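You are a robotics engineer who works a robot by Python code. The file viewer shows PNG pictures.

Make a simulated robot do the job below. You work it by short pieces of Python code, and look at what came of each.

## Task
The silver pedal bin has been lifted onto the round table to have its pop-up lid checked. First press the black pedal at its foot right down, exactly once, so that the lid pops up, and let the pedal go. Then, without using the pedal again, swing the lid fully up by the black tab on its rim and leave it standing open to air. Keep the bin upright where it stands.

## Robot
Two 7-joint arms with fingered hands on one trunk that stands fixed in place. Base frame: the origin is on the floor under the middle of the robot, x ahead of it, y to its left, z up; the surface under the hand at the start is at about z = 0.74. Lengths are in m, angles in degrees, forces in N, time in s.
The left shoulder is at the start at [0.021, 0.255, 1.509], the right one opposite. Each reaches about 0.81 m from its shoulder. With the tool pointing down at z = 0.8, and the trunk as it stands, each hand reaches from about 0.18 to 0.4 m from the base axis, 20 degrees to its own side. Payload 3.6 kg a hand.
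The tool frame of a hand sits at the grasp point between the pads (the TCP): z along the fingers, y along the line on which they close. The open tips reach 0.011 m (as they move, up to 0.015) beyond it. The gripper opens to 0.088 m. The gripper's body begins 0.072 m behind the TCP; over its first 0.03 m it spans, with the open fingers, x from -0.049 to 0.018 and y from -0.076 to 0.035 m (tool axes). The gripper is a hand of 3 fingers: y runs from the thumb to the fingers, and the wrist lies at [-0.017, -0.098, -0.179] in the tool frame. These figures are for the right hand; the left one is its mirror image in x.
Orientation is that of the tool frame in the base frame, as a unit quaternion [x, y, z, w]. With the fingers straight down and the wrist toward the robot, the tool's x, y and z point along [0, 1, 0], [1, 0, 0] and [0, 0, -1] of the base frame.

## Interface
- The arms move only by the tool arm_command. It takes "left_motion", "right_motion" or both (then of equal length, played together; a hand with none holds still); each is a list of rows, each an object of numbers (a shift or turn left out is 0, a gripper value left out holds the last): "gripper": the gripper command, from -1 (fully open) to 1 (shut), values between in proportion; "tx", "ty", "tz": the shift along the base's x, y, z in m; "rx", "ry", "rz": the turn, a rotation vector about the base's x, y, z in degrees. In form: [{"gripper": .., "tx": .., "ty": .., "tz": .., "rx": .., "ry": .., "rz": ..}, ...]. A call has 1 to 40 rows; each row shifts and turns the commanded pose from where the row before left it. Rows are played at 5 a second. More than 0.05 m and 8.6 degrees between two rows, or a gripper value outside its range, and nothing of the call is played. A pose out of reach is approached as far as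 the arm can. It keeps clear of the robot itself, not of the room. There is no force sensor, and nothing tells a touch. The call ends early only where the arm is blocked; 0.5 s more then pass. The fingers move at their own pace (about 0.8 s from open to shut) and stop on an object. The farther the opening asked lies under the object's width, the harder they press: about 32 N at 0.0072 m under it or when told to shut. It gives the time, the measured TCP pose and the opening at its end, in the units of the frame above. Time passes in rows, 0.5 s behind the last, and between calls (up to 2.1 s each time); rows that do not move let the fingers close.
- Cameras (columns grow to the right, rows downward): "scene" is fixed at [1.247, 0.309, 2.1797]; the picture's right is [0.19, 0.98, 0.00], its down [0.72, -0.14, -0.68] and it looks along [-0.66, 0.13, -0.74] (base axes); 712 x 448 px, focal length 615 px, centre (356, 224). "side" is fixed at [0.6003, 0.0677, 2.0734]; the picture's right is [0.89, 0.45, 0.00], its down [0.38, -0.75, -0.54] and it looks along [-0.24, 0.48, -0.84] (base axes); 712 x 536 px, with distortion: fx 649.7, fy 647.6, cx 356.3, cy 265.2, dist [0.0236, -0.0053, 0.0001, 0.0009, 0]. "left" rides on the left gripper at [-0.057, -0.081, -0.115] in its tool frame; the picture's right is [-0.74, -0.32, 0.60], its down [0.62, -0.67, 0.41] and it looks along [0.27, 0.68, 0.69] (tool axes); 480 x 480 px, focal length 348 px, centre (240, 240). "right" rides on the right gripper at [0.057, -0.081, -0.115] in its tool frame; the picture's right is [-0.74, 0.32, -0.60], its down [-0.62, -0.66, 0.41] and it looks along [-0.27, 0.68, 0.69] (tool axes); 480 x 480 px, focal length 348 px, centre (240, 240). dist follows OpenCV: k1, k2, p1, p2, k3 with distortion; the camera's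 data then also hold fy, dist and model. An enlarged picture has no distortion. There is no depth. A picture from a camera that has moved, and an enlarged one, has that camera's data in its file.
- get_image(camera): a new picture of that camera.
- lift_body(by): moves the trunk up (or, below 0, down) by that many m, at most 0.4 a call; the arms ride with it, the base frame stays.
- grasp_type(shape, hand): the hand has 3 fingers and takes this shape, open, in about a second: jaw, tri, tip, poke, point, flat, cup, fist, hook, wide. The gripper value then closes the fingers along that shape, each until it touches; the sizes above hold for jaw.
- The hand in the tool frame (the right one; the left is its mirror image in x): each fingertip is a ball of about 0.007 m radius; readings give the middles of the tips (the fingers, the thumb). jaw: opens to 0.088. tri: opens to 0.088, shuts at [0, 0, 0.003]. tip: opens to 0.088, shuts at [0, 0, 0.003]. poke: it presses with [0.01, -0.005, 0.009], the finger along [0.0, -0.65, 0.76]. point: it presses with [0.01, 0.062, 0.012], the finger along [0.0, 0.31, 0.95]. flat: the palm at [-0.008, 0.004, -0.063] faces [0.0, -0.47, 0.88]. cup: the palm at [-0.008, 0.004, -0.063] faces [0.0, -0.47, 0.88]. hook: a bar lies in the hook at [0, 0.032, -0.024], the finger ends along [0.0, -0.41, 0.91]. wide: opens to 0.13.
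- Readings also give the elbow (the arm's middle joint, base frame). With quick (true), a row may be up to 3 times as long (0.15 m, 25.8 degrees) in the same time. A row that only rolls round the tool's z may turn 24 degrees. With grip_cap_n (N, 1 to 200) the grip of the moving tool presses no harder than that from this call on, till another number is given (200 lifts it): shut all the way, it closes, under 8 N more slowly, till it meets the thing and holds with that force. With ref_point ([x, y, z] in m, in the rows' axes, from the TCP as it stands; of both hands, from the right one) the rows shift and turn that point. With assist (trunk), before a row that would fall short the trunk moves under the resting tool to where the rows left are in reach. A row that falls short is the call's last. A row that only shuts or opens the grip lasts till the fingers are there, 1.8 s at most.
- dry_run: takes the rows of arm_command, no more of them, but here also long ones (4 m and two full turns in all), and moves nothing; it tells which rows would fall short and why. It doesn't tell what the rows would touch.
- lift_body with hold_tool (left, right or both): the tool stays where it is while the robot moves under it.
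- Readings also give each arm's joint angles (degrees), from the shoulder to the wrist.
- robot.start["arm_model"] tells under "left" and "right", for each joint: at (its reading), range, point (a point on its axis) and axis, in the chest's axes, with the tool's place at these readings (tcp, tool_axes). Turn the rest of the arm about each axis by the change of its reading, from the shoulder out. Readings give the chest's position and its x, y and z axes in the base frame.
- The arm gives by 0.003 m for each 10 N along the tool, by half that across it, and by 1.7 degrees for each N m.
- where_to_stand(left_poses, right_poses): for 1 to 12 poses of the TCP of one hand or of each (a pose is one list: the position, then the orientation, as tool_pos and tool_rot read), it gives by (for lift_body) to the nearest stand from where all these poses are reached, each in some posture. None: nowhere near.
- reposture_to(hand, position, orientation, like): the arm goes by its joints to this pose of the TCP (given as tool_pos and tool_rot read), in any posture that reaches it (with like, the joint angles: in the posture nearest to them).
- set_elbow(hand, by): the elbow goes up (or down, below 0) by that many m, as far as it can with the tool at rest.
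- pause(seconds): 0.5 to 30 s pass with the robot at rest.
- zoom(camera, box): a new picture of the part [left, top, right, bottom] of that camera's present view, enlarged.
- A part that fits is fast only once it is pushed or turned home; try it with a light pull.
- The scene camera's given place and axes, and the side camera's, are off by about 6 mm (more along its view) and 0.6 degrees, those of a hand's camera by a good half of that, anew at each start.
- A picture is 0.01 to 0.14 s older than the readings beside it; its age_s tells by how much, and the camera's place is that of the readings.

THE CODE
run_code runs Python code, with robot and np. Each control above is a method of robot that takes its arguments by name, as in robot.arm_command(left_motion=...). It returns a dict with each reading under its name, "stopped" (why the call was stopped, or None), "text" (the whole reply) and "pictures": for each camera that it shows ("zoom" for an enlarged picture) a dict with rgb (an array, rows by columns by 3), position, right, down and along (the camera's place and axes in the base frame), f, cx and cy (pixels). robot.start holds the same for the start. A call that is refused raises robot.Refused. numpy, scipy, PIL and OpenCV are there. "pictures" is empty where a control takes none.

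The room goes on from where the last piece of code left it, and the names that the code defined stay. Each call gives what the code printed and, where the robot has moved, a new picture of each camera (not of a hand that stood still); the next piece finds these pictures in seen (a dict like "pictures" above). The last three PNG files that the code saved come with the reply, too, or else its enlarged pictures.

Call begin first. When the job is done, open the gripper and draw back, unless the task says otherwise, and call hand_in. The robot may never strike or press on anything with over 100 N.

Request:
begin()

```text
The code runs in /workdir/runs/start0.
clock: 0.0
left_tool_pos: [0.3482, 0.442, 1.5465]
left_tool_rot: [0.708, 0.706, -0.001, 0.0]
left_gripper_width: 0.0876
left_shape: jaw
left_fingertips: [[-0.0104, 0.0505, 0.0037], [0.0106, 0.0508, 0.0024], [-0.0002, -0.0512, 0.0012]]
left_joint angles: [8.6, 95.5, 32.6, 114.6, 96.0, -91.5, 27.4]
left_elbow: [0.0378, 0.5655, 1.5591]
right_tool_pos: [0.406, 0.0781, 1.5029]
right_tool_rot: [0.708, 0.706, -0.001, 0.0]
right_gripper_width: 0.0877
right_shape: jaw
right_fingertips: [[0.0099, 0.0507, 0.0032], [-0.0093, 0.0515, 0.0029], [-0.0007, -0.0511, 0.0007]]
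right_joint angles: [115.5, 0.3, -83.6, 92.1, -101.5, 96.7, -89.4]
right_elbow: [0.3016, -0.2261, 1.6462]
trunk travel left (down, up): [-0.65, 0.107]
chest position: [0.0042, 0.0024, 1.5083]
chest axes: [[1.0, -0.0004, -0.0044], [0.0004, 1.0, -0.0016], [0.0044, 0.0016, 1.0]]
at 0 s; pictures: scene, right, left, side
```

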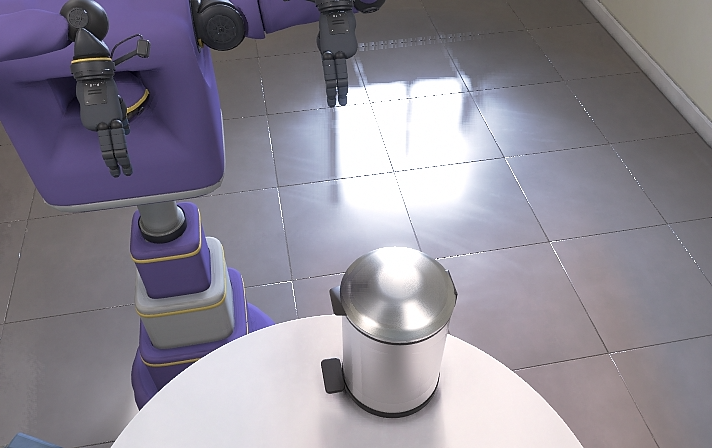

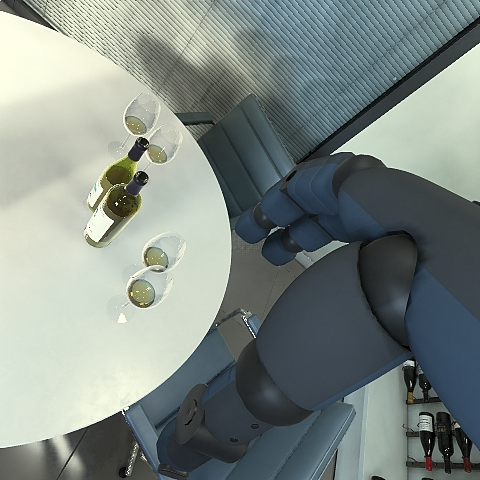

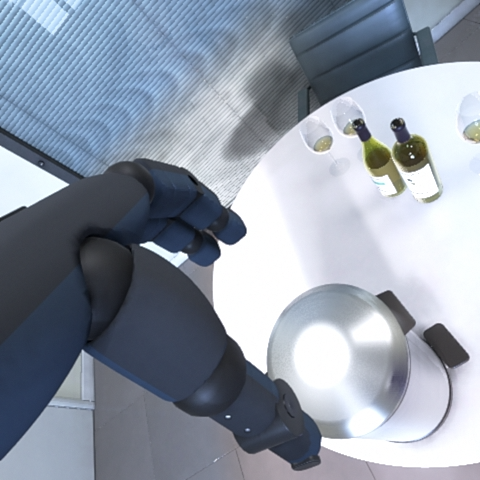

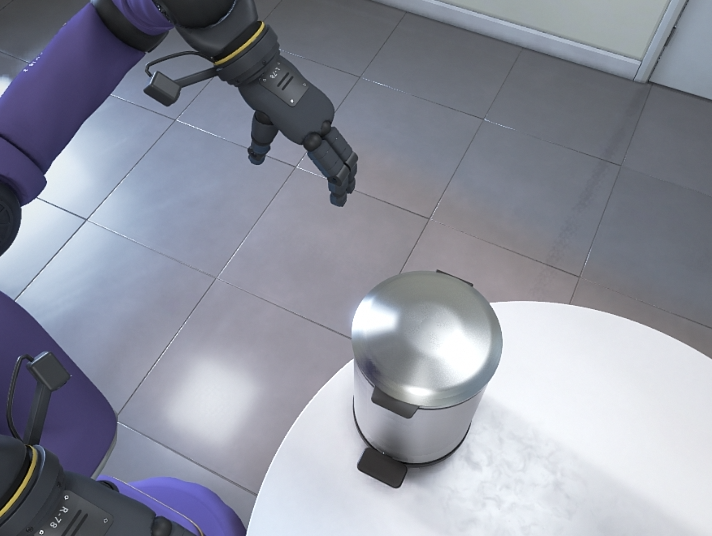

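```python
import pprint
for k,v in robot.start.items():
    if k!='pictures': print(k, v)
for k,p in robot.start['pictures'].items():
    print(k,{a:(b if a!='rgb' else b.shape) for a,b in p.items()})
z1=robot.zoom(camera='scene',box=[300,230,480,430])
z2=robot.zoom(camera='side',box=[320,250,540,500])
z3=robot.zoom(camera='left',box=[260,260,480,480])
for z in (z1,z2,z3):
    print({a:(b if a!='rgb' else b.shape) for a,b in z['pictures']['zoom'].items()})
```

```text
stopped None
text clock: 0.0
left_tool_pos: [0.3482, 0.442, 1.5465]
left_tool_rot: [0.708, 0.706, -0.001, 0.0]
left_gripper_width: 0.0876
left_shape: jaw
left_fingertips: [[-0.0104, 0.0505, 0.0037], [0.0106, 0.0508, 0.0024], [-0.0002, -0.0512, 0.0012]]
left_joint angles: [8.6, 95.5, 32.6, 114.6, 96.0, -91.5, 27.4]
left_elbow: [0.0378, 0.5655, 1.5591]
right_tool_pos: [0.406, 0.0781, 1.5029]
right_tool_rot: [0.708, 0.706, -0.001, 0.0]
right_gripper_width: 0.0877
right_shape: jaw
right_fingertips: [[0.0099, 0.0507, 0.0032], [-0.0093, 0.0515, 0.0029], [-0.0007, -0.0511, 0.0007]]
right_joint angles: [115.5, 0.3, -83.6, 92.1, -101.5, 96.7, -89.4]
right_elbow: [0.3016, -0.2261, 1.6462]
trunk travel left (down, up): [-0.65, 0.107]
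chest position: [0.0042, 0.0024, 1.5083]
chest axes: [[1.0, -0.0004, -0.0044], [0.0004, 1.0, -0.0016], [0.0044, 0.0016, 1.0]]
clock 0.0
left_tool_pos [0.3482, 0.442, 1.5465]
left_tool_rot [0.708, 0.706, -0.001, 0.0]
left_gripper_width 0.0876
left_shape jaw
left_fingertips [[-0.0104, 0.0505, 0.0037], [0.0106, 0.0508, 0.0024], [-0.0002, -0.0512, 0.0012]]
left_joint angles [8.6, 95.5, 32.6, 114.6, 96.0, -91.5, 27.4]
left_elbow [0.0378, 0.5655, 1.5591]
right_tool_pos [0.406, 0.0781, 1.5029]
right_tool_rot [0.708, 0.706, -0.001, 0.0]
right_gripper_width 0.0877
right_shape jaw
right_fingertips [[0.0099, 0.0507, 0.0032], [-0.0093, 0.0515, 0.0029], [-0.0007, -0.0511, 0.0007]]
right_joint angles [115.5, 0.3, -83.6, 92.1, -101.5, 96.7, -89.4]
right_elbow [0.3016, -0.2261, 1.6462]
trunk travel left (down, up) [-0.65, 0.107]
chest position [0.0042, 0.0024, 1.5083]
chest axes [[1.0, -0.0004, -0.0044], [0.0004, 1.0, -0.0016], [0.0044, 0.0016, 1.0]]
arm_model {'left': {'at': [8.65, 95.51, 32.56, 114.59, 96.01, -91.53, 27.41], 'range': [[-66.0, 170.0], [-23.0, 147.0], [-147.0, 147.0], [2.0, 144.0], [-164.0, 164.0], [-115.0, 115.0], [-172.0, 172.0]], 'point': [[0.017, 0.1842, 0.0011], [0.017, 0.2522, 0.0012], [0.0156, 0.3454, 0.0103], [0.0343, 0.5612, 0.0505], [0.1066, 0.5444, 0.1125], [0.2416, 0.4539, 0.2217], [0.2749, 0.454, 0.178]], 'axis': [[0.0, -1.0, -0.0016], [0.9883, -0.0002, 0.1523], [0.0146, -0.9952, -0.0965], [0.6597, 0.0821, -0.747], [-0.6893, 0.462, -0.558], [-0.3667, -0.8868, -0.2813], [-0.6062, -0.0016, 0.7953]], 'slides': [False, False, False, False, False, False, False], 'tcp': [0.3404, 0.4375, 0.0433], 'tool_axes': [[0.0006, 1.0, 0.0025], [1.0, -0.0006, 0.0055], [0.0055, 0.0025, -1.0]]}, 'right': {'at': [115.51, 0.31, -83.57, 92.14, -101.49, 96.67, -89.43], 'range': [[-66.0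, 170.0], [-23.0, 147.0], [-147.0, 147.0], [2.0, 144.0], [-164.0, 164.0], [-115.0, 115.0], [-172.0, 172.0]], 'point': [[0.017, -0.189, 0.0005], [0.017, -0.257, 0.0004], [0.1014, -0.2576, 0.0409], [0.297, -0.2299, 0.1384], [0.3161, -0.1375, 0.1593], [0.301, 0.057, 0.1766], [0.3343, 0.057, 0.1329]], 'axis': [[0.0, -1.0, -0.0016], [0.4325, 0.0014, -0.9016], [0.9016, -0.0061, 0.4325], [-0.4303, -0.1134, 0.8955], [-0.0772, 0.9931, 0.0887], [-0.7956, -0.0078, -0.6058], [0.6058, 0.0011, -0.7956]], 'slides': [False, False, False, False, False, False, False], 'tcp': [0.3997, 0.074, -0.0018], 'tool_axes': [[0.001, 1.0, 0.0022], [1.0, -0.0011, 0.005], [0.005, 0.0022, -1.0]]}}
scene {'position': array([1.247 , 0.309 , 2.1797]), 'right': array([0.1886, 0.9821, 0.    ]), 'down': array([ 0.7241, -0.139 , -0.6755]), 'along': array([-0.6634,  0.1274, -0.7373]), 'f': 615.4, 'cx': 356.0, 'cy': 224.0, 'age_s': 0.139, 'rgb': (448, 712, 3)}
right {'position': array([0.3266, 0.1358, 1.6187]), 'right': array([ 0.3171, -0.7353,  0.599 ]), 'down': array([-0.6667, -0.622 , -0.4106]), 'along': array([ 0.6745, -0.2692, -0.6874]), 'f': 348.3, 'cx': 240.0, 'cy': 240.0, 'age_s': 0.113, 'rgb': (480, 480, 3)}
left {'position': array([0.2667, 0.3836, 1.6624]), 'right': array([-0.3206, -0.7348, -0.5977]), 'down': array([-0.6645,  0.6241, -0.4109]), 'along': array([ 0.6749,  0.2655, -0.6885]), 'f': 348.3, 'cx': 240.0, 'cy': 240.0, 'age_s': 0.119, 'rgb': (480, 480, 3)}
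side {'position': array([0.6003, 0.0677, 2.0734]), 'right': array([0.8923, 0.4514, 0.    ]), 'down': array([ 0.3811, -0.7533, -0.5361]), 'along': array([-0.242 ,  0.4784, -0.8442]), 'f': 649.7, 'cx': 356.3, 'cy': 265.2, 'fy': 647.6, 'dist': array([ 0.0236, -0.0053,  0.0001,  0.0009,  0.    ]), 'model': 'radial', 'age_s': 0.129, 'rgb': (536, 712, 3)}
{'position': array([1.247 , 0.309 , 2.1797]), 'right': array([0.1886, 0.9821, 0.    ]), 'down': array([ 0.7241, -0.139 , -0.6755]), 'along': array([-0.6634,  0.1274, -0.7373]), 'f': 1378.6, 'cx': 279.8, 'cy': -13.4, 'age_s': 0.139, 'rgb': (448, 712, 3)}
{'position': array([0.6003, 0.0677, 2.0734]), 'right': array([0.8923, 0.4514, 0.    ]), 'down': array([ 0.3811, -0.7533, -0.5361]), 'along': array([-0.242 ,  0.4784, -0.8442]), 'f': 1399.9, 'cx': 197.6, 'cy': 32.8, 'age_s': 0.129, 'rgb': (539, 712, 3)}
{'position': array([0.2667, 0.3836, 1.6624]), 'right': array([-0.3206, -0.7348, -0.5977]), 'down': array([-0.6645,  0.6241, -0.4109]), 'along': array([ 0.6749,  0.2655, -0.6885]), 'f': 760.0, 'cx': -43.6, 'cy': -43.6, 'age_s': 0.119, 'rgb': (480, 480, 3)}
at 0 s; pictures: 002_zoom.png, 003_zoom.png, 004_zoom.png
```

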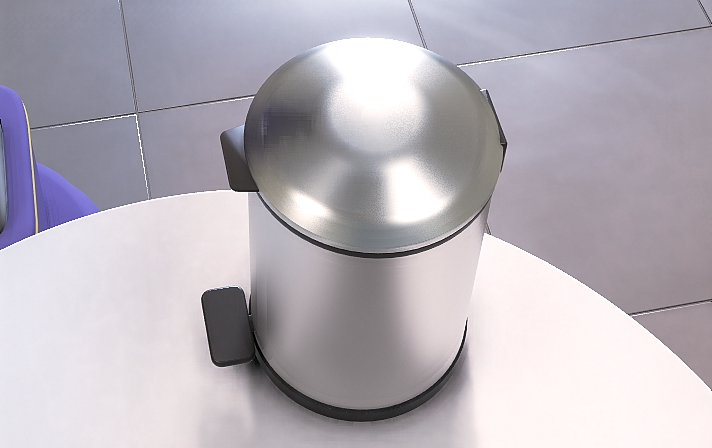

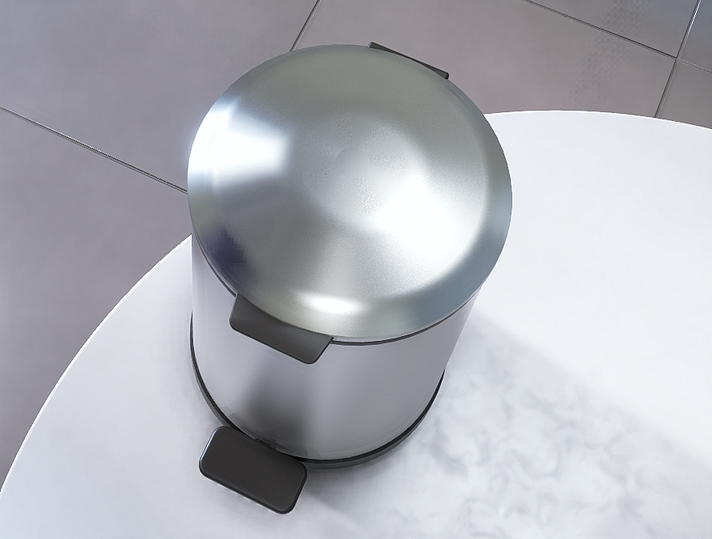

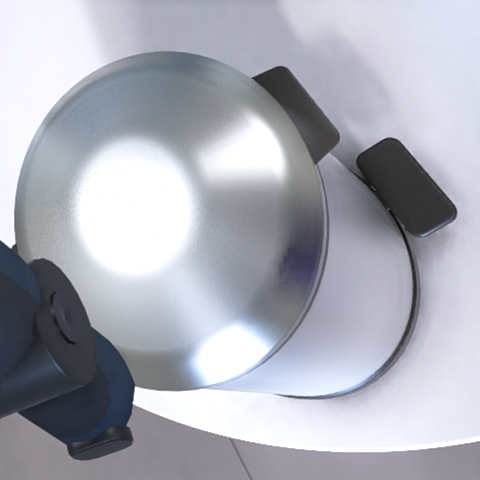

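```python
from PIL import Image
import cv2
def Z(cam,box):
    return robot.zoom(camera=cam,box=box)['pictures']['zoom']
def ray(p,u,v):
    d=p['along']+p['right']*(u-p['cx'])/p['f']+p['down']*(v-p['cy'])/p.get('fy',p['f'])
    return np.array(p['position']),d/np.linalg.norm(d)
def tri(*obs):
    A=np.zeros((3,3));b=np.zeros(3);rs=[]
    for p,u,v in obs:
        o,d=ray(p,u,v);M=np.eye(3)-np.outer(d,d);A+=M;b+=M@o;rs.append((o,M))
    x=np.linalg.solve(A,b)
    return x.round(4),[round(float(np.linalg.norm(M@(x-o))),4) for o,M in rs]
def onz(p,u,v,z):
    o,d=ray(p,u,v);return (o+d*(z-o[2])/d[2]).round(4)
def proj(p,X):
    r=np.array(X)-p['position'];z=r@p['along']
    return np.array([p['cx']+p['f']*(r@p['right'])/z,p['cy']+p.get('fy',p['f'])*(r@p['down'])/z])
A1=Z('scene',[290,275,400,405]);A2=Z('side',[335,375,465,495]);A3=Z('left',[365,275,480,390])
for a in (A1,A2,A3): print(a['f'],a['cx'],a['cy'],a['rgb'].shape)
```

```text
2120.9 393.9 -175.8 (448, 712, 3)
2920.1 159.9 -494.4 (539, 712, 3)
1453.9 -521.7 -146.1 (480, 480, 3)
at 0 s; pictures: 005_zoom.png, 006_zoom.png, 007_zoom.png
```

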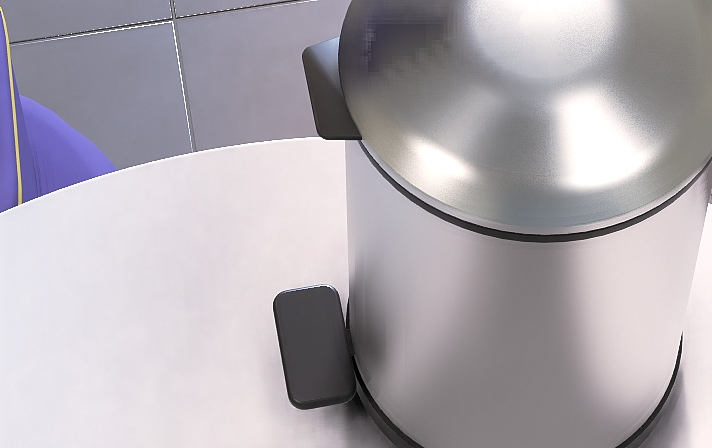

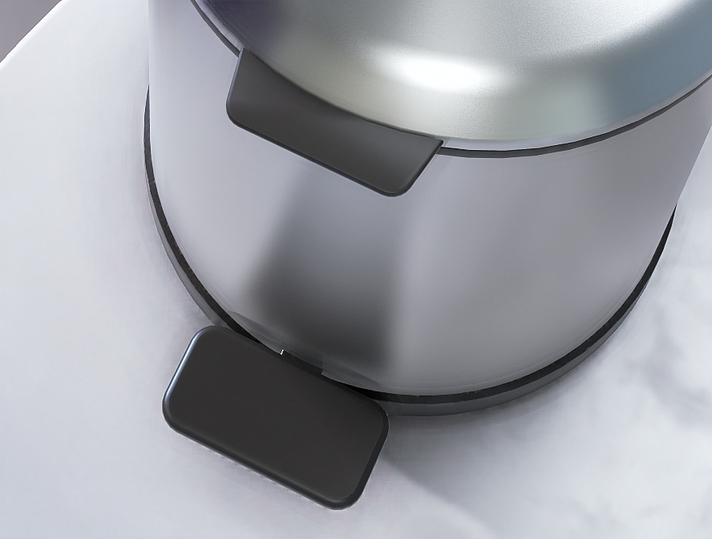

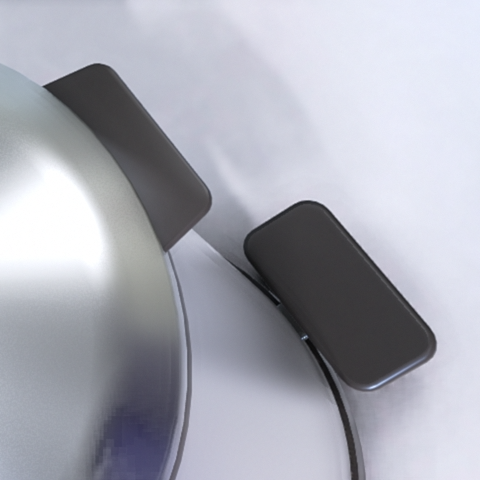

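```python
pts={'ped_out_-x':[(272,292),(158,420),(442,350)],
'ped_in_-x':[(337,284),(205,320),(365,393)],
'ped_in_+x':[(357,398),(392,406),(240,243)],
'ped_out_+x':[(290,406),(347,508),(312,195)],
'ped_c':[(314,344),(275,413),(340,294)],
'tab_out_-x':[(301,49),(225,120),(216,203)],
'tab_out_+x':[(320,138),(400,198),(102,60)],
'tab_root_+x':[(361,138),(443,142),(44,86)],
'tab_root_-x':[(339,37),(243,48),(166,250)]}
for k,v in pts.items():
    o=[(p,*uv) for p,uv in zip((A1,A2,A3),v)]
    print(k,tri(*o),tri(o[0],o[1])[0],tri(o[0],o[2])[0],tri(o[1],o[2])[0])
B1=z1['pictures']['zoom'];B2=z2['pictures']['zoom'];B3=z3['pictures']['zoom']
print('hinge -x',tri((B1,486,90),(B2,371,42)))
print('hinge +x',tri((B1,506,143),(B2,449,74)))
C1=Z('scene',[420,255,480,325]);C2=Z('side',[420,250,500,310])
```

```text
ped_out_-x (array([0.4387, 0.3754, 0.7835]), [0.0036, 0.0046, 0.0035]) [0.4453 0.3722 0.7992] [0.4359 0.375  0.7822] [0.4401 0.3788 0.7672]
ped_in_-x (array([0.4393, 0.4217, 0.7836]), [0.0007, 0.0043, 0.0037]) [0.4436 0.4214 0.7927] [0.4372 0.4203 0.7806] [0.4395 0.4224 0.7812]
ped_in_+x (array([0.5302, 0.4231, 0.7809]), [0.0036, 0.0057, 0.003]) [0.5338 0.4224 0.7899] [0.529  0.4207 0.7764] [0.5296 0.4246 0.7829]
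ped_out_+x (array([0.5302, 0.3756, 0.7842]), [0.0044, 0.0045, 0.0024]) [0.5345 0.3736 0.796 ] [0.5285 0.3738 0.781 ] [0.5308 0.3784 0.7795]
ped_c (array([0.484 , 0.3989, 0.7815]), [0.0027, 0.005, 0.0032]) [0.4893 0.3974 0.7942] [0.4816 0.3972 0.7781] [0.4846 0.401  0.7757]
tab_out_-x (array([0.452 , 0.4043, 1.096 ]), [0.0026, 0.0034, 0.0025]) [0.4567 0.4015 1.1052] [0.4498 0.404  1.0958] [0.4535 0.4069 1.0869]
tab_out_+x (array([0.5191, 0.4051, 1.0955]), [0.0022, 0.003, 0.0018]) [0.5225 0.4033 1.1029] [0.5175 0.4043 1.0945] [0.5203 0.4071 1.0905]
tab_root_+x (array([0.524 , 0.4294, 1.0959]), [0.002, 0.0035, 0.0021]) [0.5277 0.4277 1.1038] [0.5222 0.4285 1.0946] [0.5252 0.4315 1.091 ]
tab_root_-x (array([0.4471, 0.4293, 1.0974]), [0.0021, 0.0029, 0.0018]) [0.451  0.4274 1.1047] [0.4455 0.4285 1.0964] [0.4479 0.4314 1.0922]
hinge -x (array([0.4538, 0.6703, 1.1055]), [0.0017, 0.0017])
hinge +x (array([0.5217, 0.6693, 1.1083]), [0.0013, 0.0013])
at 0 s; pictures: 008_zoom.png, 009_zoom.png
```

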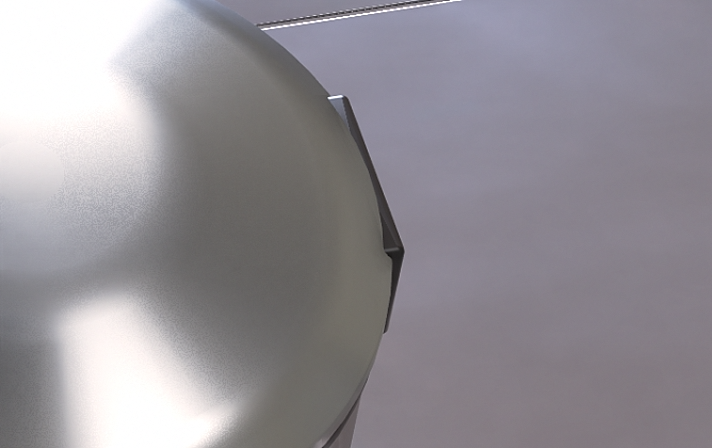

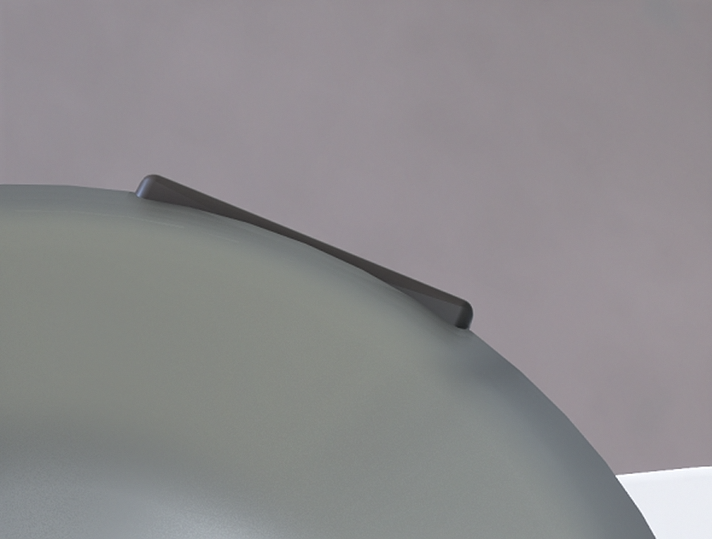

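```python
from scipy.spatial.transform import Rotation as R
from scipy.optimize import least_squares
S=robot.start['pictures']
def circ(P):
    P=np.array(P)[:,:2]
    r=least_squares(lambda c:np.linalg.norm(P-c[:2],axis=1)-c[2],[*P.mean(0),0.2])
    return r.x.round(4),np.abs(r.fun).max().round(4)
T=[onz(S['scene'],*uv,0.74) for uv in [(113,446),(150,400),(200,358),(270,325),(330,315),(450,335),(520,378),(582,446)]]
print('table scene',circ(T),T)
T=[onz(S['left'],*uv,0.74) for uv in [(460,62),(380,76),(300,122),(240,190),(213,290),(420,467)]]
print('table left',circ(T))
# bin base
print('base scene',circ([onz(B1,*uv,0.74) for uv in [(256,360),(275,388),(310,411),(360,421),(410,411),(450,378),(467,335)]]))
print('base side',circ([onz(B2,*uv,0.74) for uv in [(191,350),(200,392),(218,420),(320,468),(370,458),(415,428),(441,388)]]))
print('lid left',circ([onz(B3,*uv,1.098) for uv in [(165,52),(90,73),(35,135),(15,215),(165,389),(250,365),(305,300),(323,220),(290,110)]]))
print('lid side',circ([onz(B2,*uv,1.098) for uv in [(188,185),(215,100),(280,55),(345,44),(470,100),(511,195),(480,285),(410,332),(350,342),(215,265)]]))
print('lid scene',circ([onz(B1,*uv,1.098) for uv in [(245,140),(265,200),(320,243),(375,253),(440,238),(490,190),(502,145)]]))
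R0=R.from_matrix(np.array([[0,1,0],[1,0,0],[0,0,-1]]).T)
for tilt in (20,30,40):
  for yaw in (0,20,40):
    Rp=R.from_euler('x',tilt,degrees=True)*R.from_euler('z',yaw,degrees=True)*R0
    print(tilt,yaw,'wrist',Rp.apply([0.017,-0.098,-0.179]).round(3),robot.where_to_stand(left_poses=[[0.484,0.39,0.76,*Rp.as_quat()],[0.484,0.36,0.9,*Rp.as_quat()]])['text'])
```

```text
table scene (array([0.8745, 0.3578, 0.6034]), np.float64(0.0025)) [array([ 0.5474, -0.1468,  0.74  ]), array([ 0.4433, -0.064 ,  0.74  ]), array([0.3459, 0.0618, 0.74  ]), array([0.2779, 0.2536, 0.74  ]), array([0.2766, 0.4214, 0.74  ]), array([0.4024, 0.7319, 0.74  ]), array([0.5609, 0.8719, 0.74  ]), array([0.7584, 0.9517, 0.74  ])]
table left (array([0.8705, 0.356 , 0.5991]), np.float64(0.0073))
base scene (array([0.4783, 0.5468, 0.1288]), np.float64(0.0009))
base side (array([0.4856, 0.5568, 0.1272]), np.float64(0.0016))
lid left (array([0.4848, 0.546 , 0.1224]), np.float64(0.0023))
lid side (array([0.4869, 0.5507, 0.1256]), np.float64(0.0024))
lid scene (array([0.4898, 0.5451, 0.1232]), np.float64(0.0017))
20 0 wrist [-0.098 -0.045  0.174] by: -0.3
20 20 wrist [-0.098 -0.078  0.162] by: -0.3
20 40 wrist [-0.086 -0.108  0.151] by: -0.3
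30 0 wrist [-0.098 -0.075  0.164] by: -0.3
30 20 wrist [-0.098 -0.105  0.146] by: -0.3
30 40 wrist [-0.086 -0.133  0.13 ] by: -0.3
40 0 wrist [-0.098 -0.102  0.148] by: -0.3
40 20 wrist [-0.098 -0.128  0.126] by: -0.3
40 40 wrist [-0.086 -0.153  0.105] by: -0.3
at 0 s; pictures: scene, side
```

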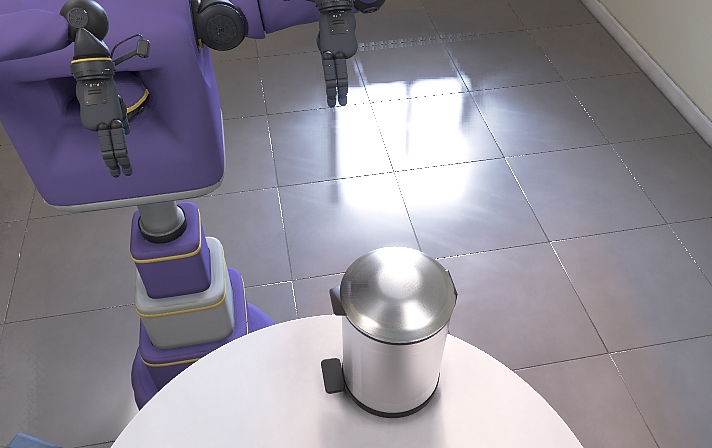

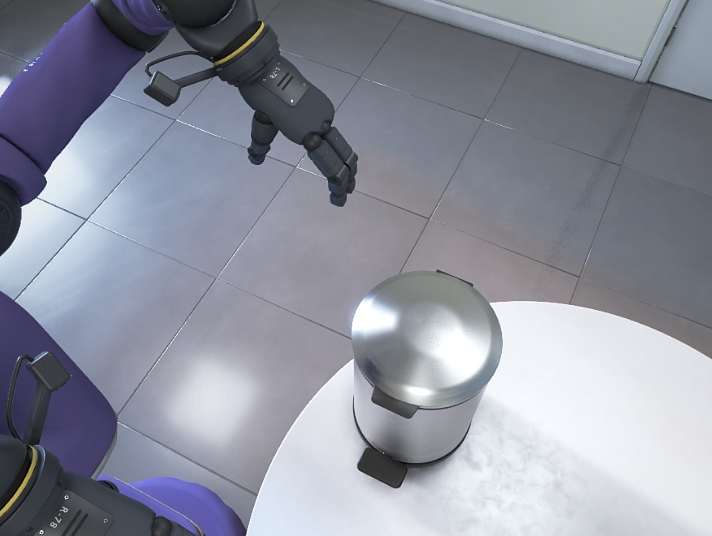

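```python
st=dict(robot.start)
def upd(r):
    for k,v in r.items():
        if k not in('pictures',): st[k]=v
    return r
def pose(h): return np.array(st[h+'_tool_pos']),R.from_quat(st[h+'_tool_rot'])
cmd={h:pose(h) for h in('left','right')}
def mkrows(p0,r0,p1,r1,step=0.03,ang=6,g=None,n=None):
    d=np.array(p1)-p0;rv=(r1*r0.inv()).as_rotvec(degrees=True)
    if n is None: n=int(max(1,np.ceil(np.linalg.norm(d)/step),np.ceil(np.linalg.norm(rv)/ang)))
    row=dict(zip(('tx','ty','tz','rx','ry','rz'),map(float,[*(d/n),*(rv/n)])))
    if g is not None: row['gripper']=g
    return [dict(row) for _ in range(n)]
def brief(r,h):
    print('stopped',r['stopped'],'| t',r.get('clock'),h,r[h+'_tool_pos'],r[h+'_tool_rot'],'w',r[h+'_gripper_width'],'elbow',r[h+'_elbow'],'q',r[h+'_joint angles'],'tips',r[h+'_fingertips'],'chest',r.get('chest position'))
def go(h,p1,r1=None,step=0.03,ang=6,g=None,dry=False,n=None):
    p0,r0=pose(h)
    if r1 is None: r1=r0
    rows=mkrows(p0,r0,p1,r1,step,ang,g,n)
    if dry:
        r=robot.dry_run(**{h+'_motion':rows});print(r['text']);return r
    r=upd(robot.arm_command(**{h+'_motion':rows}));brief(r,h);return r
r=go('right',[0.38,-0.22,1.45])
print(r['text'])
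Rp=R.from_euler('x',25,degrees=True)*R.from_euler('z',10,degrees=True)*R0
go('left',[0.45,0.30,1.40],Rp,dry=True)
```

```text
stopped None | t 3.5 right [0.3785, -0.2205, 1.4513] [0.708, 0.706, -0.001, 0.0] w 0.0877 elbow [0.1949, -0.5093, 1.5692] q [107.9, 59.2, -81.3, 134.6, -102.5, 91.3, -105.4] tips [[0.0099, 0.0507, 0.0032], [-0.0093, 0.0515, 0.0029], [-0.0007, -0.0511, 0.0007]] chest [0.004, 0.0015, 1.5087]
clock: 3.5
left_tool_pos: [0.3477, 0.4415, 1.5466]
left_tool_rot: [0.708, 0.706, -0.002, 0.0]
left_gripper_width: 0.0876
left_shape: jaw
left_fingertips: [[-0.0104, 0.0505, 0.0037], [0.0106, 0.0508, 0.0024], [-0.0002, -0.0512, 0.0012]]
left_joint angles: [8.7, 95.3, 32.5, 114.4, 96.0, -91.6, 27.2]
left_elbow: [0.0386, 0.5671, 1.5572]
right_tool_pos: [0.3785, -0.2205, 1.4513]
right_tool_rot: [0.708, 0.706, -0.001, 0.0]
right_gripper_width: 0.0877
right_shape: jaw
right_fingertips: [[0.0099, 0.0507, 0.0032], [-0.0093, 0.0515, 0.0029], [-0.0007, -0.0511, 0.0007]]
right_joint angles: [107.9, 59.2, -81.3, 134.6, -102.5, 91.3, -105.4]
right_elbow: [0.1949, -0.5093, 1.5692]
right joints allow a turn about the tool's z of: [300.0, -50.0]
trunk travel left (down, up): [-0.65, 0.107]
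chest position: [0.004, 0.0015, 1.5087]
chest axes: [[1.0, -0.0001, -0.0041], [0.0, 1.0, -0.0005], [0.0041, 0.0005, 1.0]]
every row is in reach
left fingertips at the last pose, as now bent (base frame): [[0.5, 0.3, 1.399], [0.497, 0.318, 1.408], [0.398, 0.292, 1.397]]
at 3 s; pictures: scene, right, side
```

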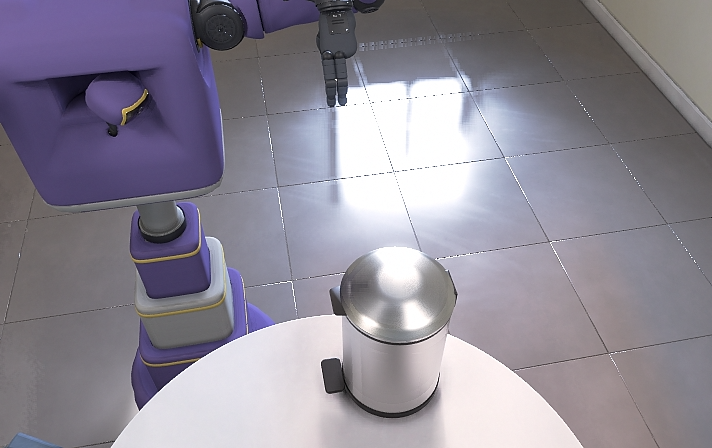

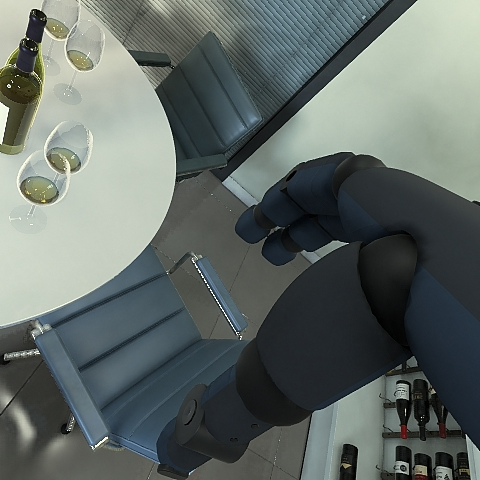

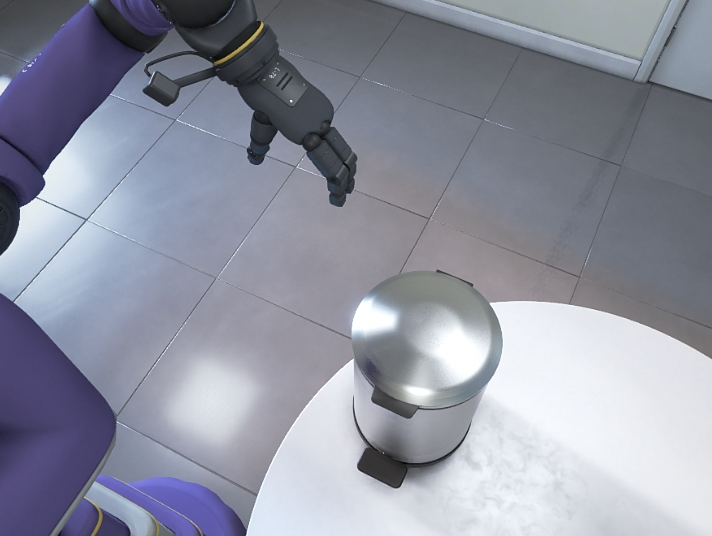

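```python
go('left',[0.45,0.30,1.40],Rp,g=1)
r=upd(robot.lift_body(by=-0.17));print(r['text'])
```

```text
stopped None | t 6.3 left [0.4494, 0.2999, 1.401] [0.629, 0.746, 0.168, -0.14] w 0.0104 elbow [0.2007, 0.4405, 1.6871] q [-39.6, 140.2, 40.7, 124.7, 67.8, -76.7, 81.4] tips [[-0.01, 0.011, 0.0037], [0.0095, 0.0101, 0.0045], [0.0003, -0.0171, 0.0032]] chest [0.0037, 0.0, 1.5078]
clock: 9.1
left_tool_pos: [0.4501, 0.2999, 1.2327]
left_tool_rot: [0.627, 0.747, 0.168, -0.139]
left_gripper_width: 0.0
left_shape: jaw
left_fingertips: [[-0.0094, 0.001, 0.0022], [0.0093, 0.0011, 0.0017], [-0.0003, -0.0005, 0.0008]]
left_joint angles: [-30.9, 146.0, 32.2, 126.8, 70.7, -69.4, 85.3]
left_elbow: [0.1977, 0.4181, 1.5518]
right_tool_pos: [0.3778, -0.2225, 1.2824]
right_tool_rot: [0.708, 0.706, -0.001, -0.001]
right_gripper_width: 0.0877
right_shape: jaw
right_fingertips: [[0.0099, 0.0507, 0.0032], [-0.0093, 0.0515, 0.0029], [-0.0007, -0.0511, 0.0007]]
right_joint angles: [91.2, 56.3, -59.3, 136.8, -105.1, 103.1, -106.7]
right_elbow: [0.2246, -0.5001, 1.3526]
trunk travel left (down, up): [-0.48, 0.277]
chest position: [0.0143, -0.0006, 1.3371]
chest axes: [[0.9995, 0.0, -0.0315], [0.0, 1.0, 0.0001], [0.0315, -0.0001, 0.9995]]
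at 9 s; pictures: scene, right, left, side
```

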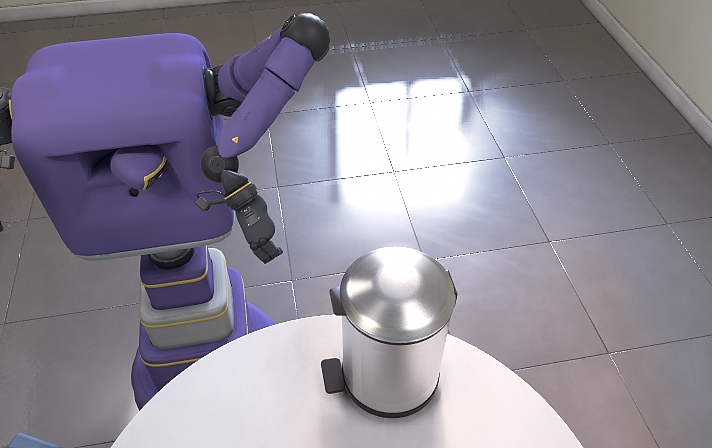

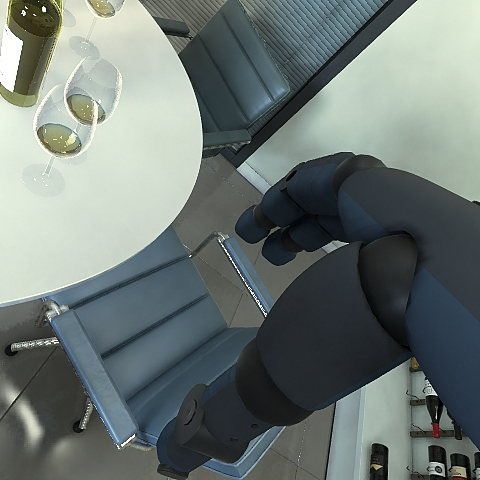

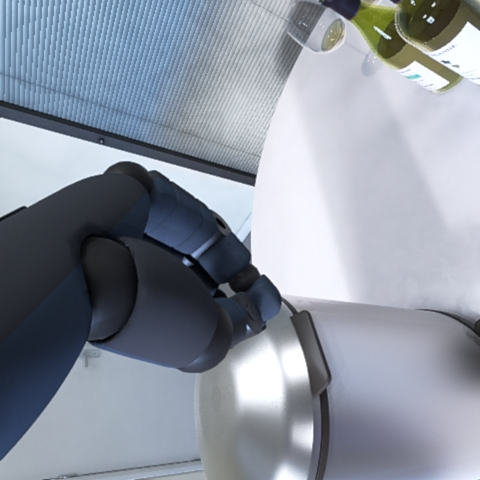

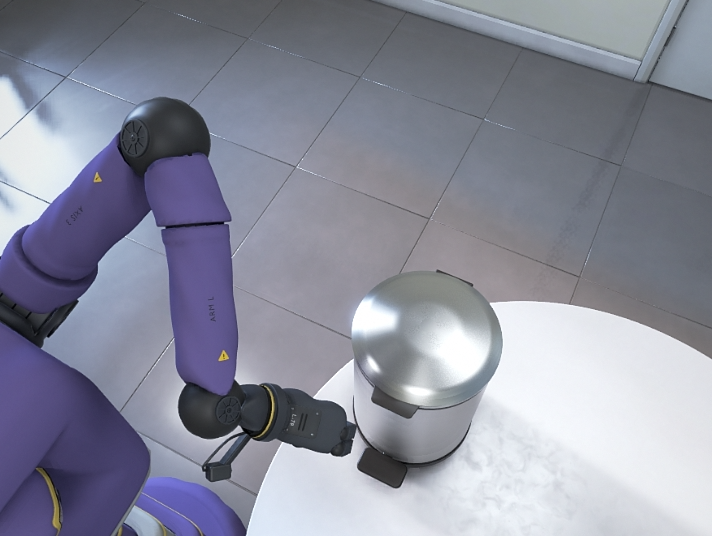

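```python
D1=Z('left',[250,270,390,410])
D2=Z('side',[300,400,400,480])
D3=Z('scene',[230,210,320,280])
def tips(h='left'):
    p,r=pose(h);return (p+r.apply(np.array(st[h+'_fingertips']))).round(4)
P_D=pose('left');T_D=tips()
print(T_D,[proj(D2,t).round(1) for t in T_D],[proj(D3,t).round(1) for t in T_D],[proj(D1,t).round(1) for t in T_D])
for k,X in {'o-':(0.452,0.4043,1.096),'o+':(0.5191,0.4051,1.0955),'r+':(0.524,0.4294,1.096),'r-':(0.4471,0.4293,1.097)}.items(): print(k,proj(D1,X).round(1))
go('left',[0.46,0.32,1.05],Rp,dry=True)
```

```text
[[0.4527 0.2926 1.2268]
 [0.4496 0.3091 1.2351]
 [0.4497 0.2999 1.2318]] [array([244.5, 254.4]), array([268.6, 160.1]), array([247.6, 206.8])] [array([342. , 316.8]), array([391.3, 284.6]), array([362.9, 295.9])] [array([30.1, 81.5]), array([-81.1, 163.8]), array([-26.7, 129.1])]
o- [274.3 386.2]
o+ [188.2 134.6]
r+ [133.3 161.9]
r- [215.4 444. ]
every row is in reach
left fingertips at the last pose, as now bent (base frame): [[0.461, 0.312, 1.043], [0.457, 0.329, 1.052], [0.457, 0.32, 1.048]]
at 12 s; pictures: scene, side, 026_zoom.png, 027_zoom.png, 028_zoom.png
```

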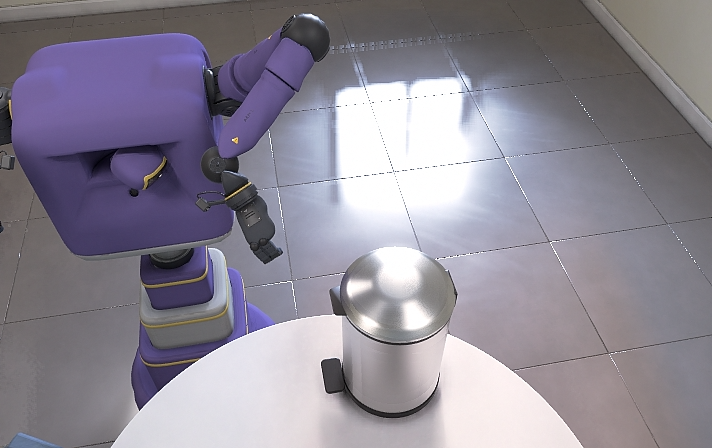

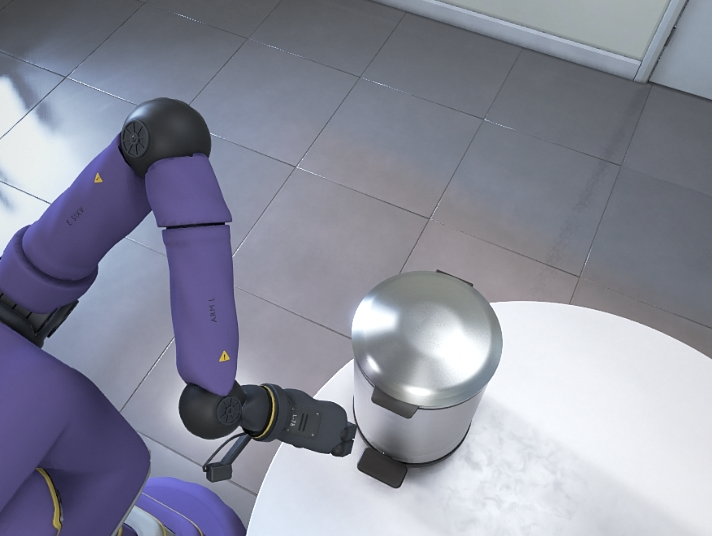

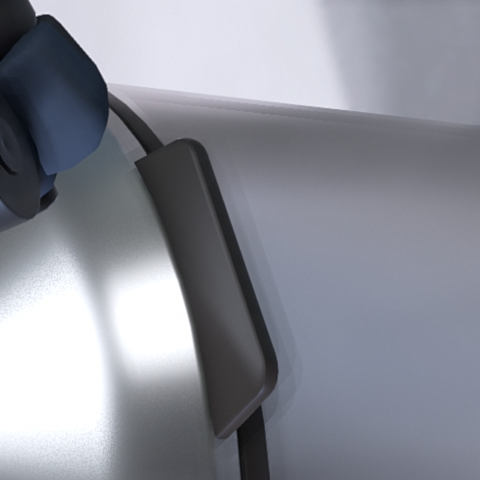

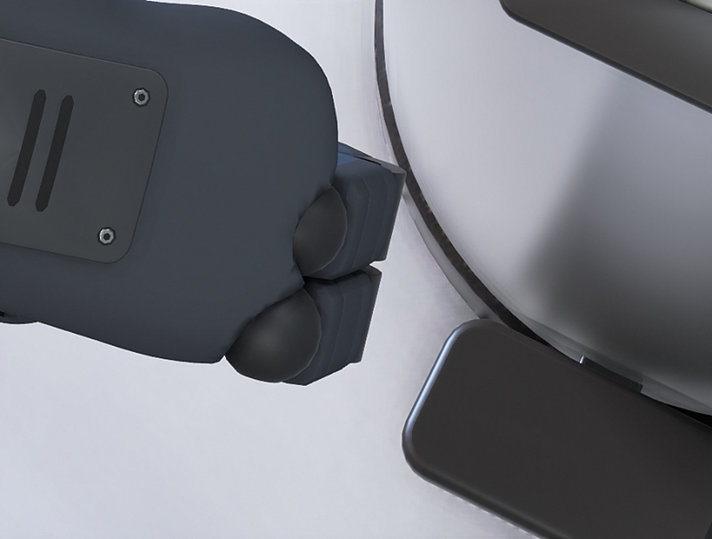

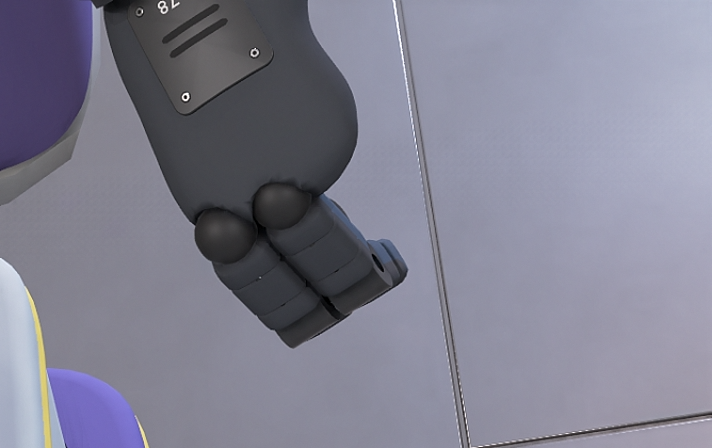

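```python
go('left',[0.47,0.31,1.08],Rp)
r=upd(robot.lift_body(by=-0.15));print(r['text'])
```

```text
stopped None | t 15.6 left [0.4674, 0.3104, 1.0807] [0.627, 0.747, 0.168, -0.14] w 0.0 elbow [0.2713, 0.4356, 1.4259] q [-62.3, 141.5, 37.6, 120.9, 44.8, -75.3, 96.8] tips [[-0.0094, 0.001, 0.0022], [0.0093, 0.0011, 0.0017], [-0.0003, -0.0005, 0.0008]] chest [0.016, -0.0001, 1.3369]
clock: 18.8
left_tool_pos: [0.4689, 0.3095, 0.9295]
left_tool_rot: [0.627, 0.747, 0.168, -0.14]
left_gripper_width: 0.0
left_shape: jaw
left_fingertips: [[-0.0094, 0.001, 0.0022], [0.0093, 0.0011, 0.0017], [-0.0003, -0.0005, 0.0008]]
left_joint angles: [-56.2, 140.4, 35.5, 127.2, 43.2, -78.0, 100.7]
left_elbow: [0.293, 0.4423, 1.286]
right_tool_pos: [0.3777, -0.2212, 1.1323]
right_tool_rot: [0.708, 0.706, -0.001, 0.0]
right_gripper_width: 0.0877
right_shape: jaw
right_fingertips: [[0.0099, 0.0507, 0.0032], [-0.0093, 0.0515, 0.0029], [-0.0007, -0.0511, 0.0007]]
right_joint angles: [89.2, 54.7, -49.0, 142.2, -102.9, 110.3, -103.6]
right_elbow: [0.2603, -0.4964, 1.1819]
trunk travel left (down, up): [-0.33, 0.427]
chest position: [0.0437, 0.0005, 1.1887]
chest axes: [[0.994, 0.0, -0.1094], [0.0, 1.0, 0.0001], [0.1094, -0.0001, 0.994]]
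at 19 s; pictures: scene, right, left, side
```

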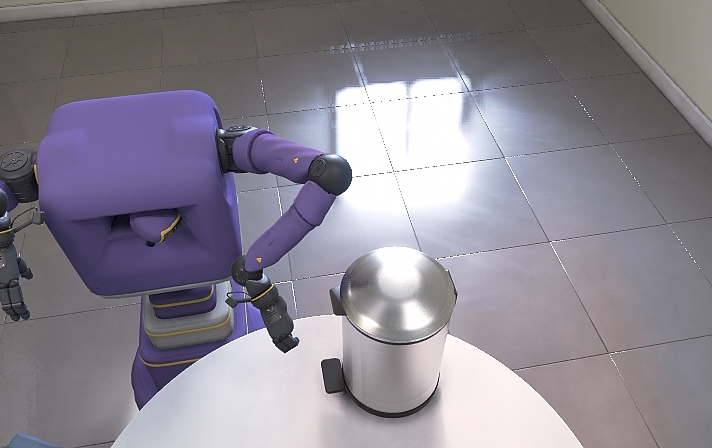

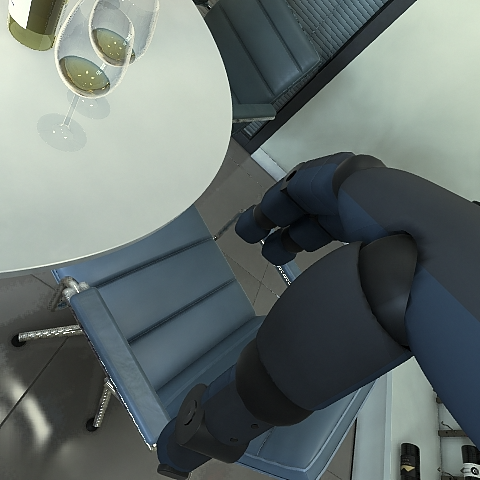

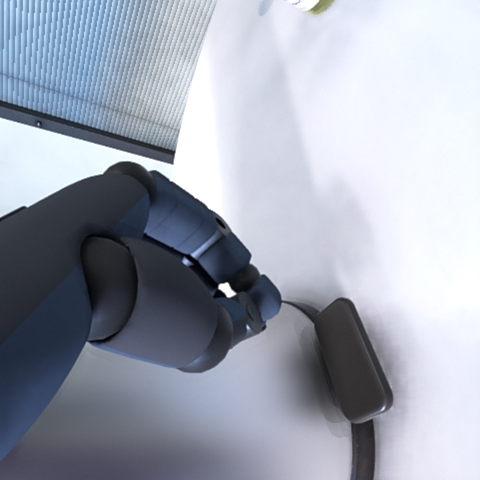

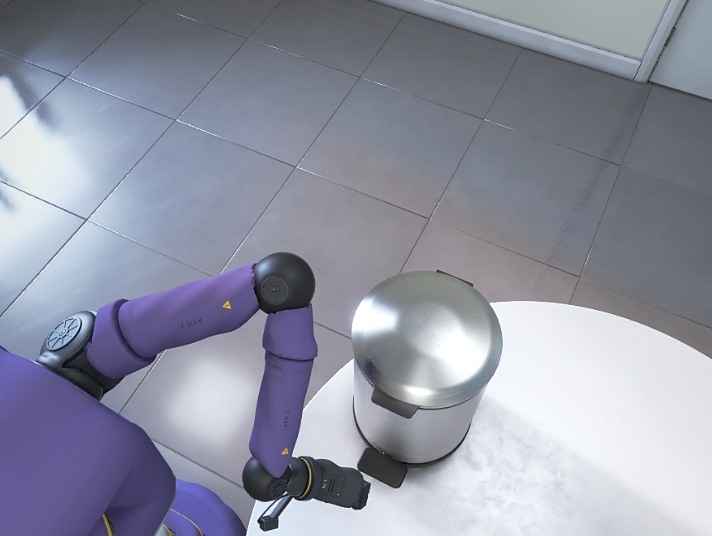

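```python
r=upd(robot.set_elbow(hand='left',by=-0.10));brief(r,'left')
r=upd(robot.grasp_type(shape='poke',hand='left'));brief(r,'left')
E1=Z('left',[270,280,430,440])
for k,X in {'o-':(0.4387,0.3754,0.782),'i-':(0.4393,0.4217,0.782),'i+':(0.5302,0.4231,0.782),'o+':(0.5302,0.3756,0.782),'c':(0.484,0.3989,0.7815)}.items(): print(k,proj(E1,X).round(1))
for n,uv in dict(g1=(122,318),g2=(135,285),b1=(95,238),g3=(118,148)).items(): print(n,onz(S['right'],*uv,0.74))
```

```text
stopped None | t 22.0 left [0.4677, 0.3106, 0.9288] [0.627, 0.747, 0.168, -0.14] w 0.0 elbow [0.2829, 0.4718, 1.2371] q [-67.6, 132.1, 49.5, 126.8, 39.0, -85.9, 91.6] tips [[-0.0094, 0.001, 0.0022], [0.0093, 0.0011, 0.0017], [-0.0003, -0.0005, 0.0008]] chest [0.0432, 0.0009, 1.1906]
stopped None | t 23.8 left [0.4681, 0.3104, 0.9291] [0.627, 0.747, 0.168, -0.14] w 0.0 elbow [0.2829, 0.4718, 1.2371] q [-67.5, 132.1, 49.5, 126.9, 39.0, -85.9, 91.6] tips [[-0.0099, 0.0041, 0.0047], [0.0106, 0.0042, 0.005], [-0.0287, 0.0437, -0.0369]] chest [0.0439, -0.0001, 1.1905]
o- [369.3 386.7]
i- [238.3 441. ]
i+ [125.5 125.4]
o+ [222.1  45.9]
c [231.6 237.2]
g1 [ 0.7003 -0.0068  0.74  ]
g2 [0.7967 0.0138 0.74  ]
b1 [0.8403 0.1739 0.74  ]
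g3 [1.1505 0.3059 0.74  ]
at 24 s; pictures: scene, side, 036_zoom.png
```

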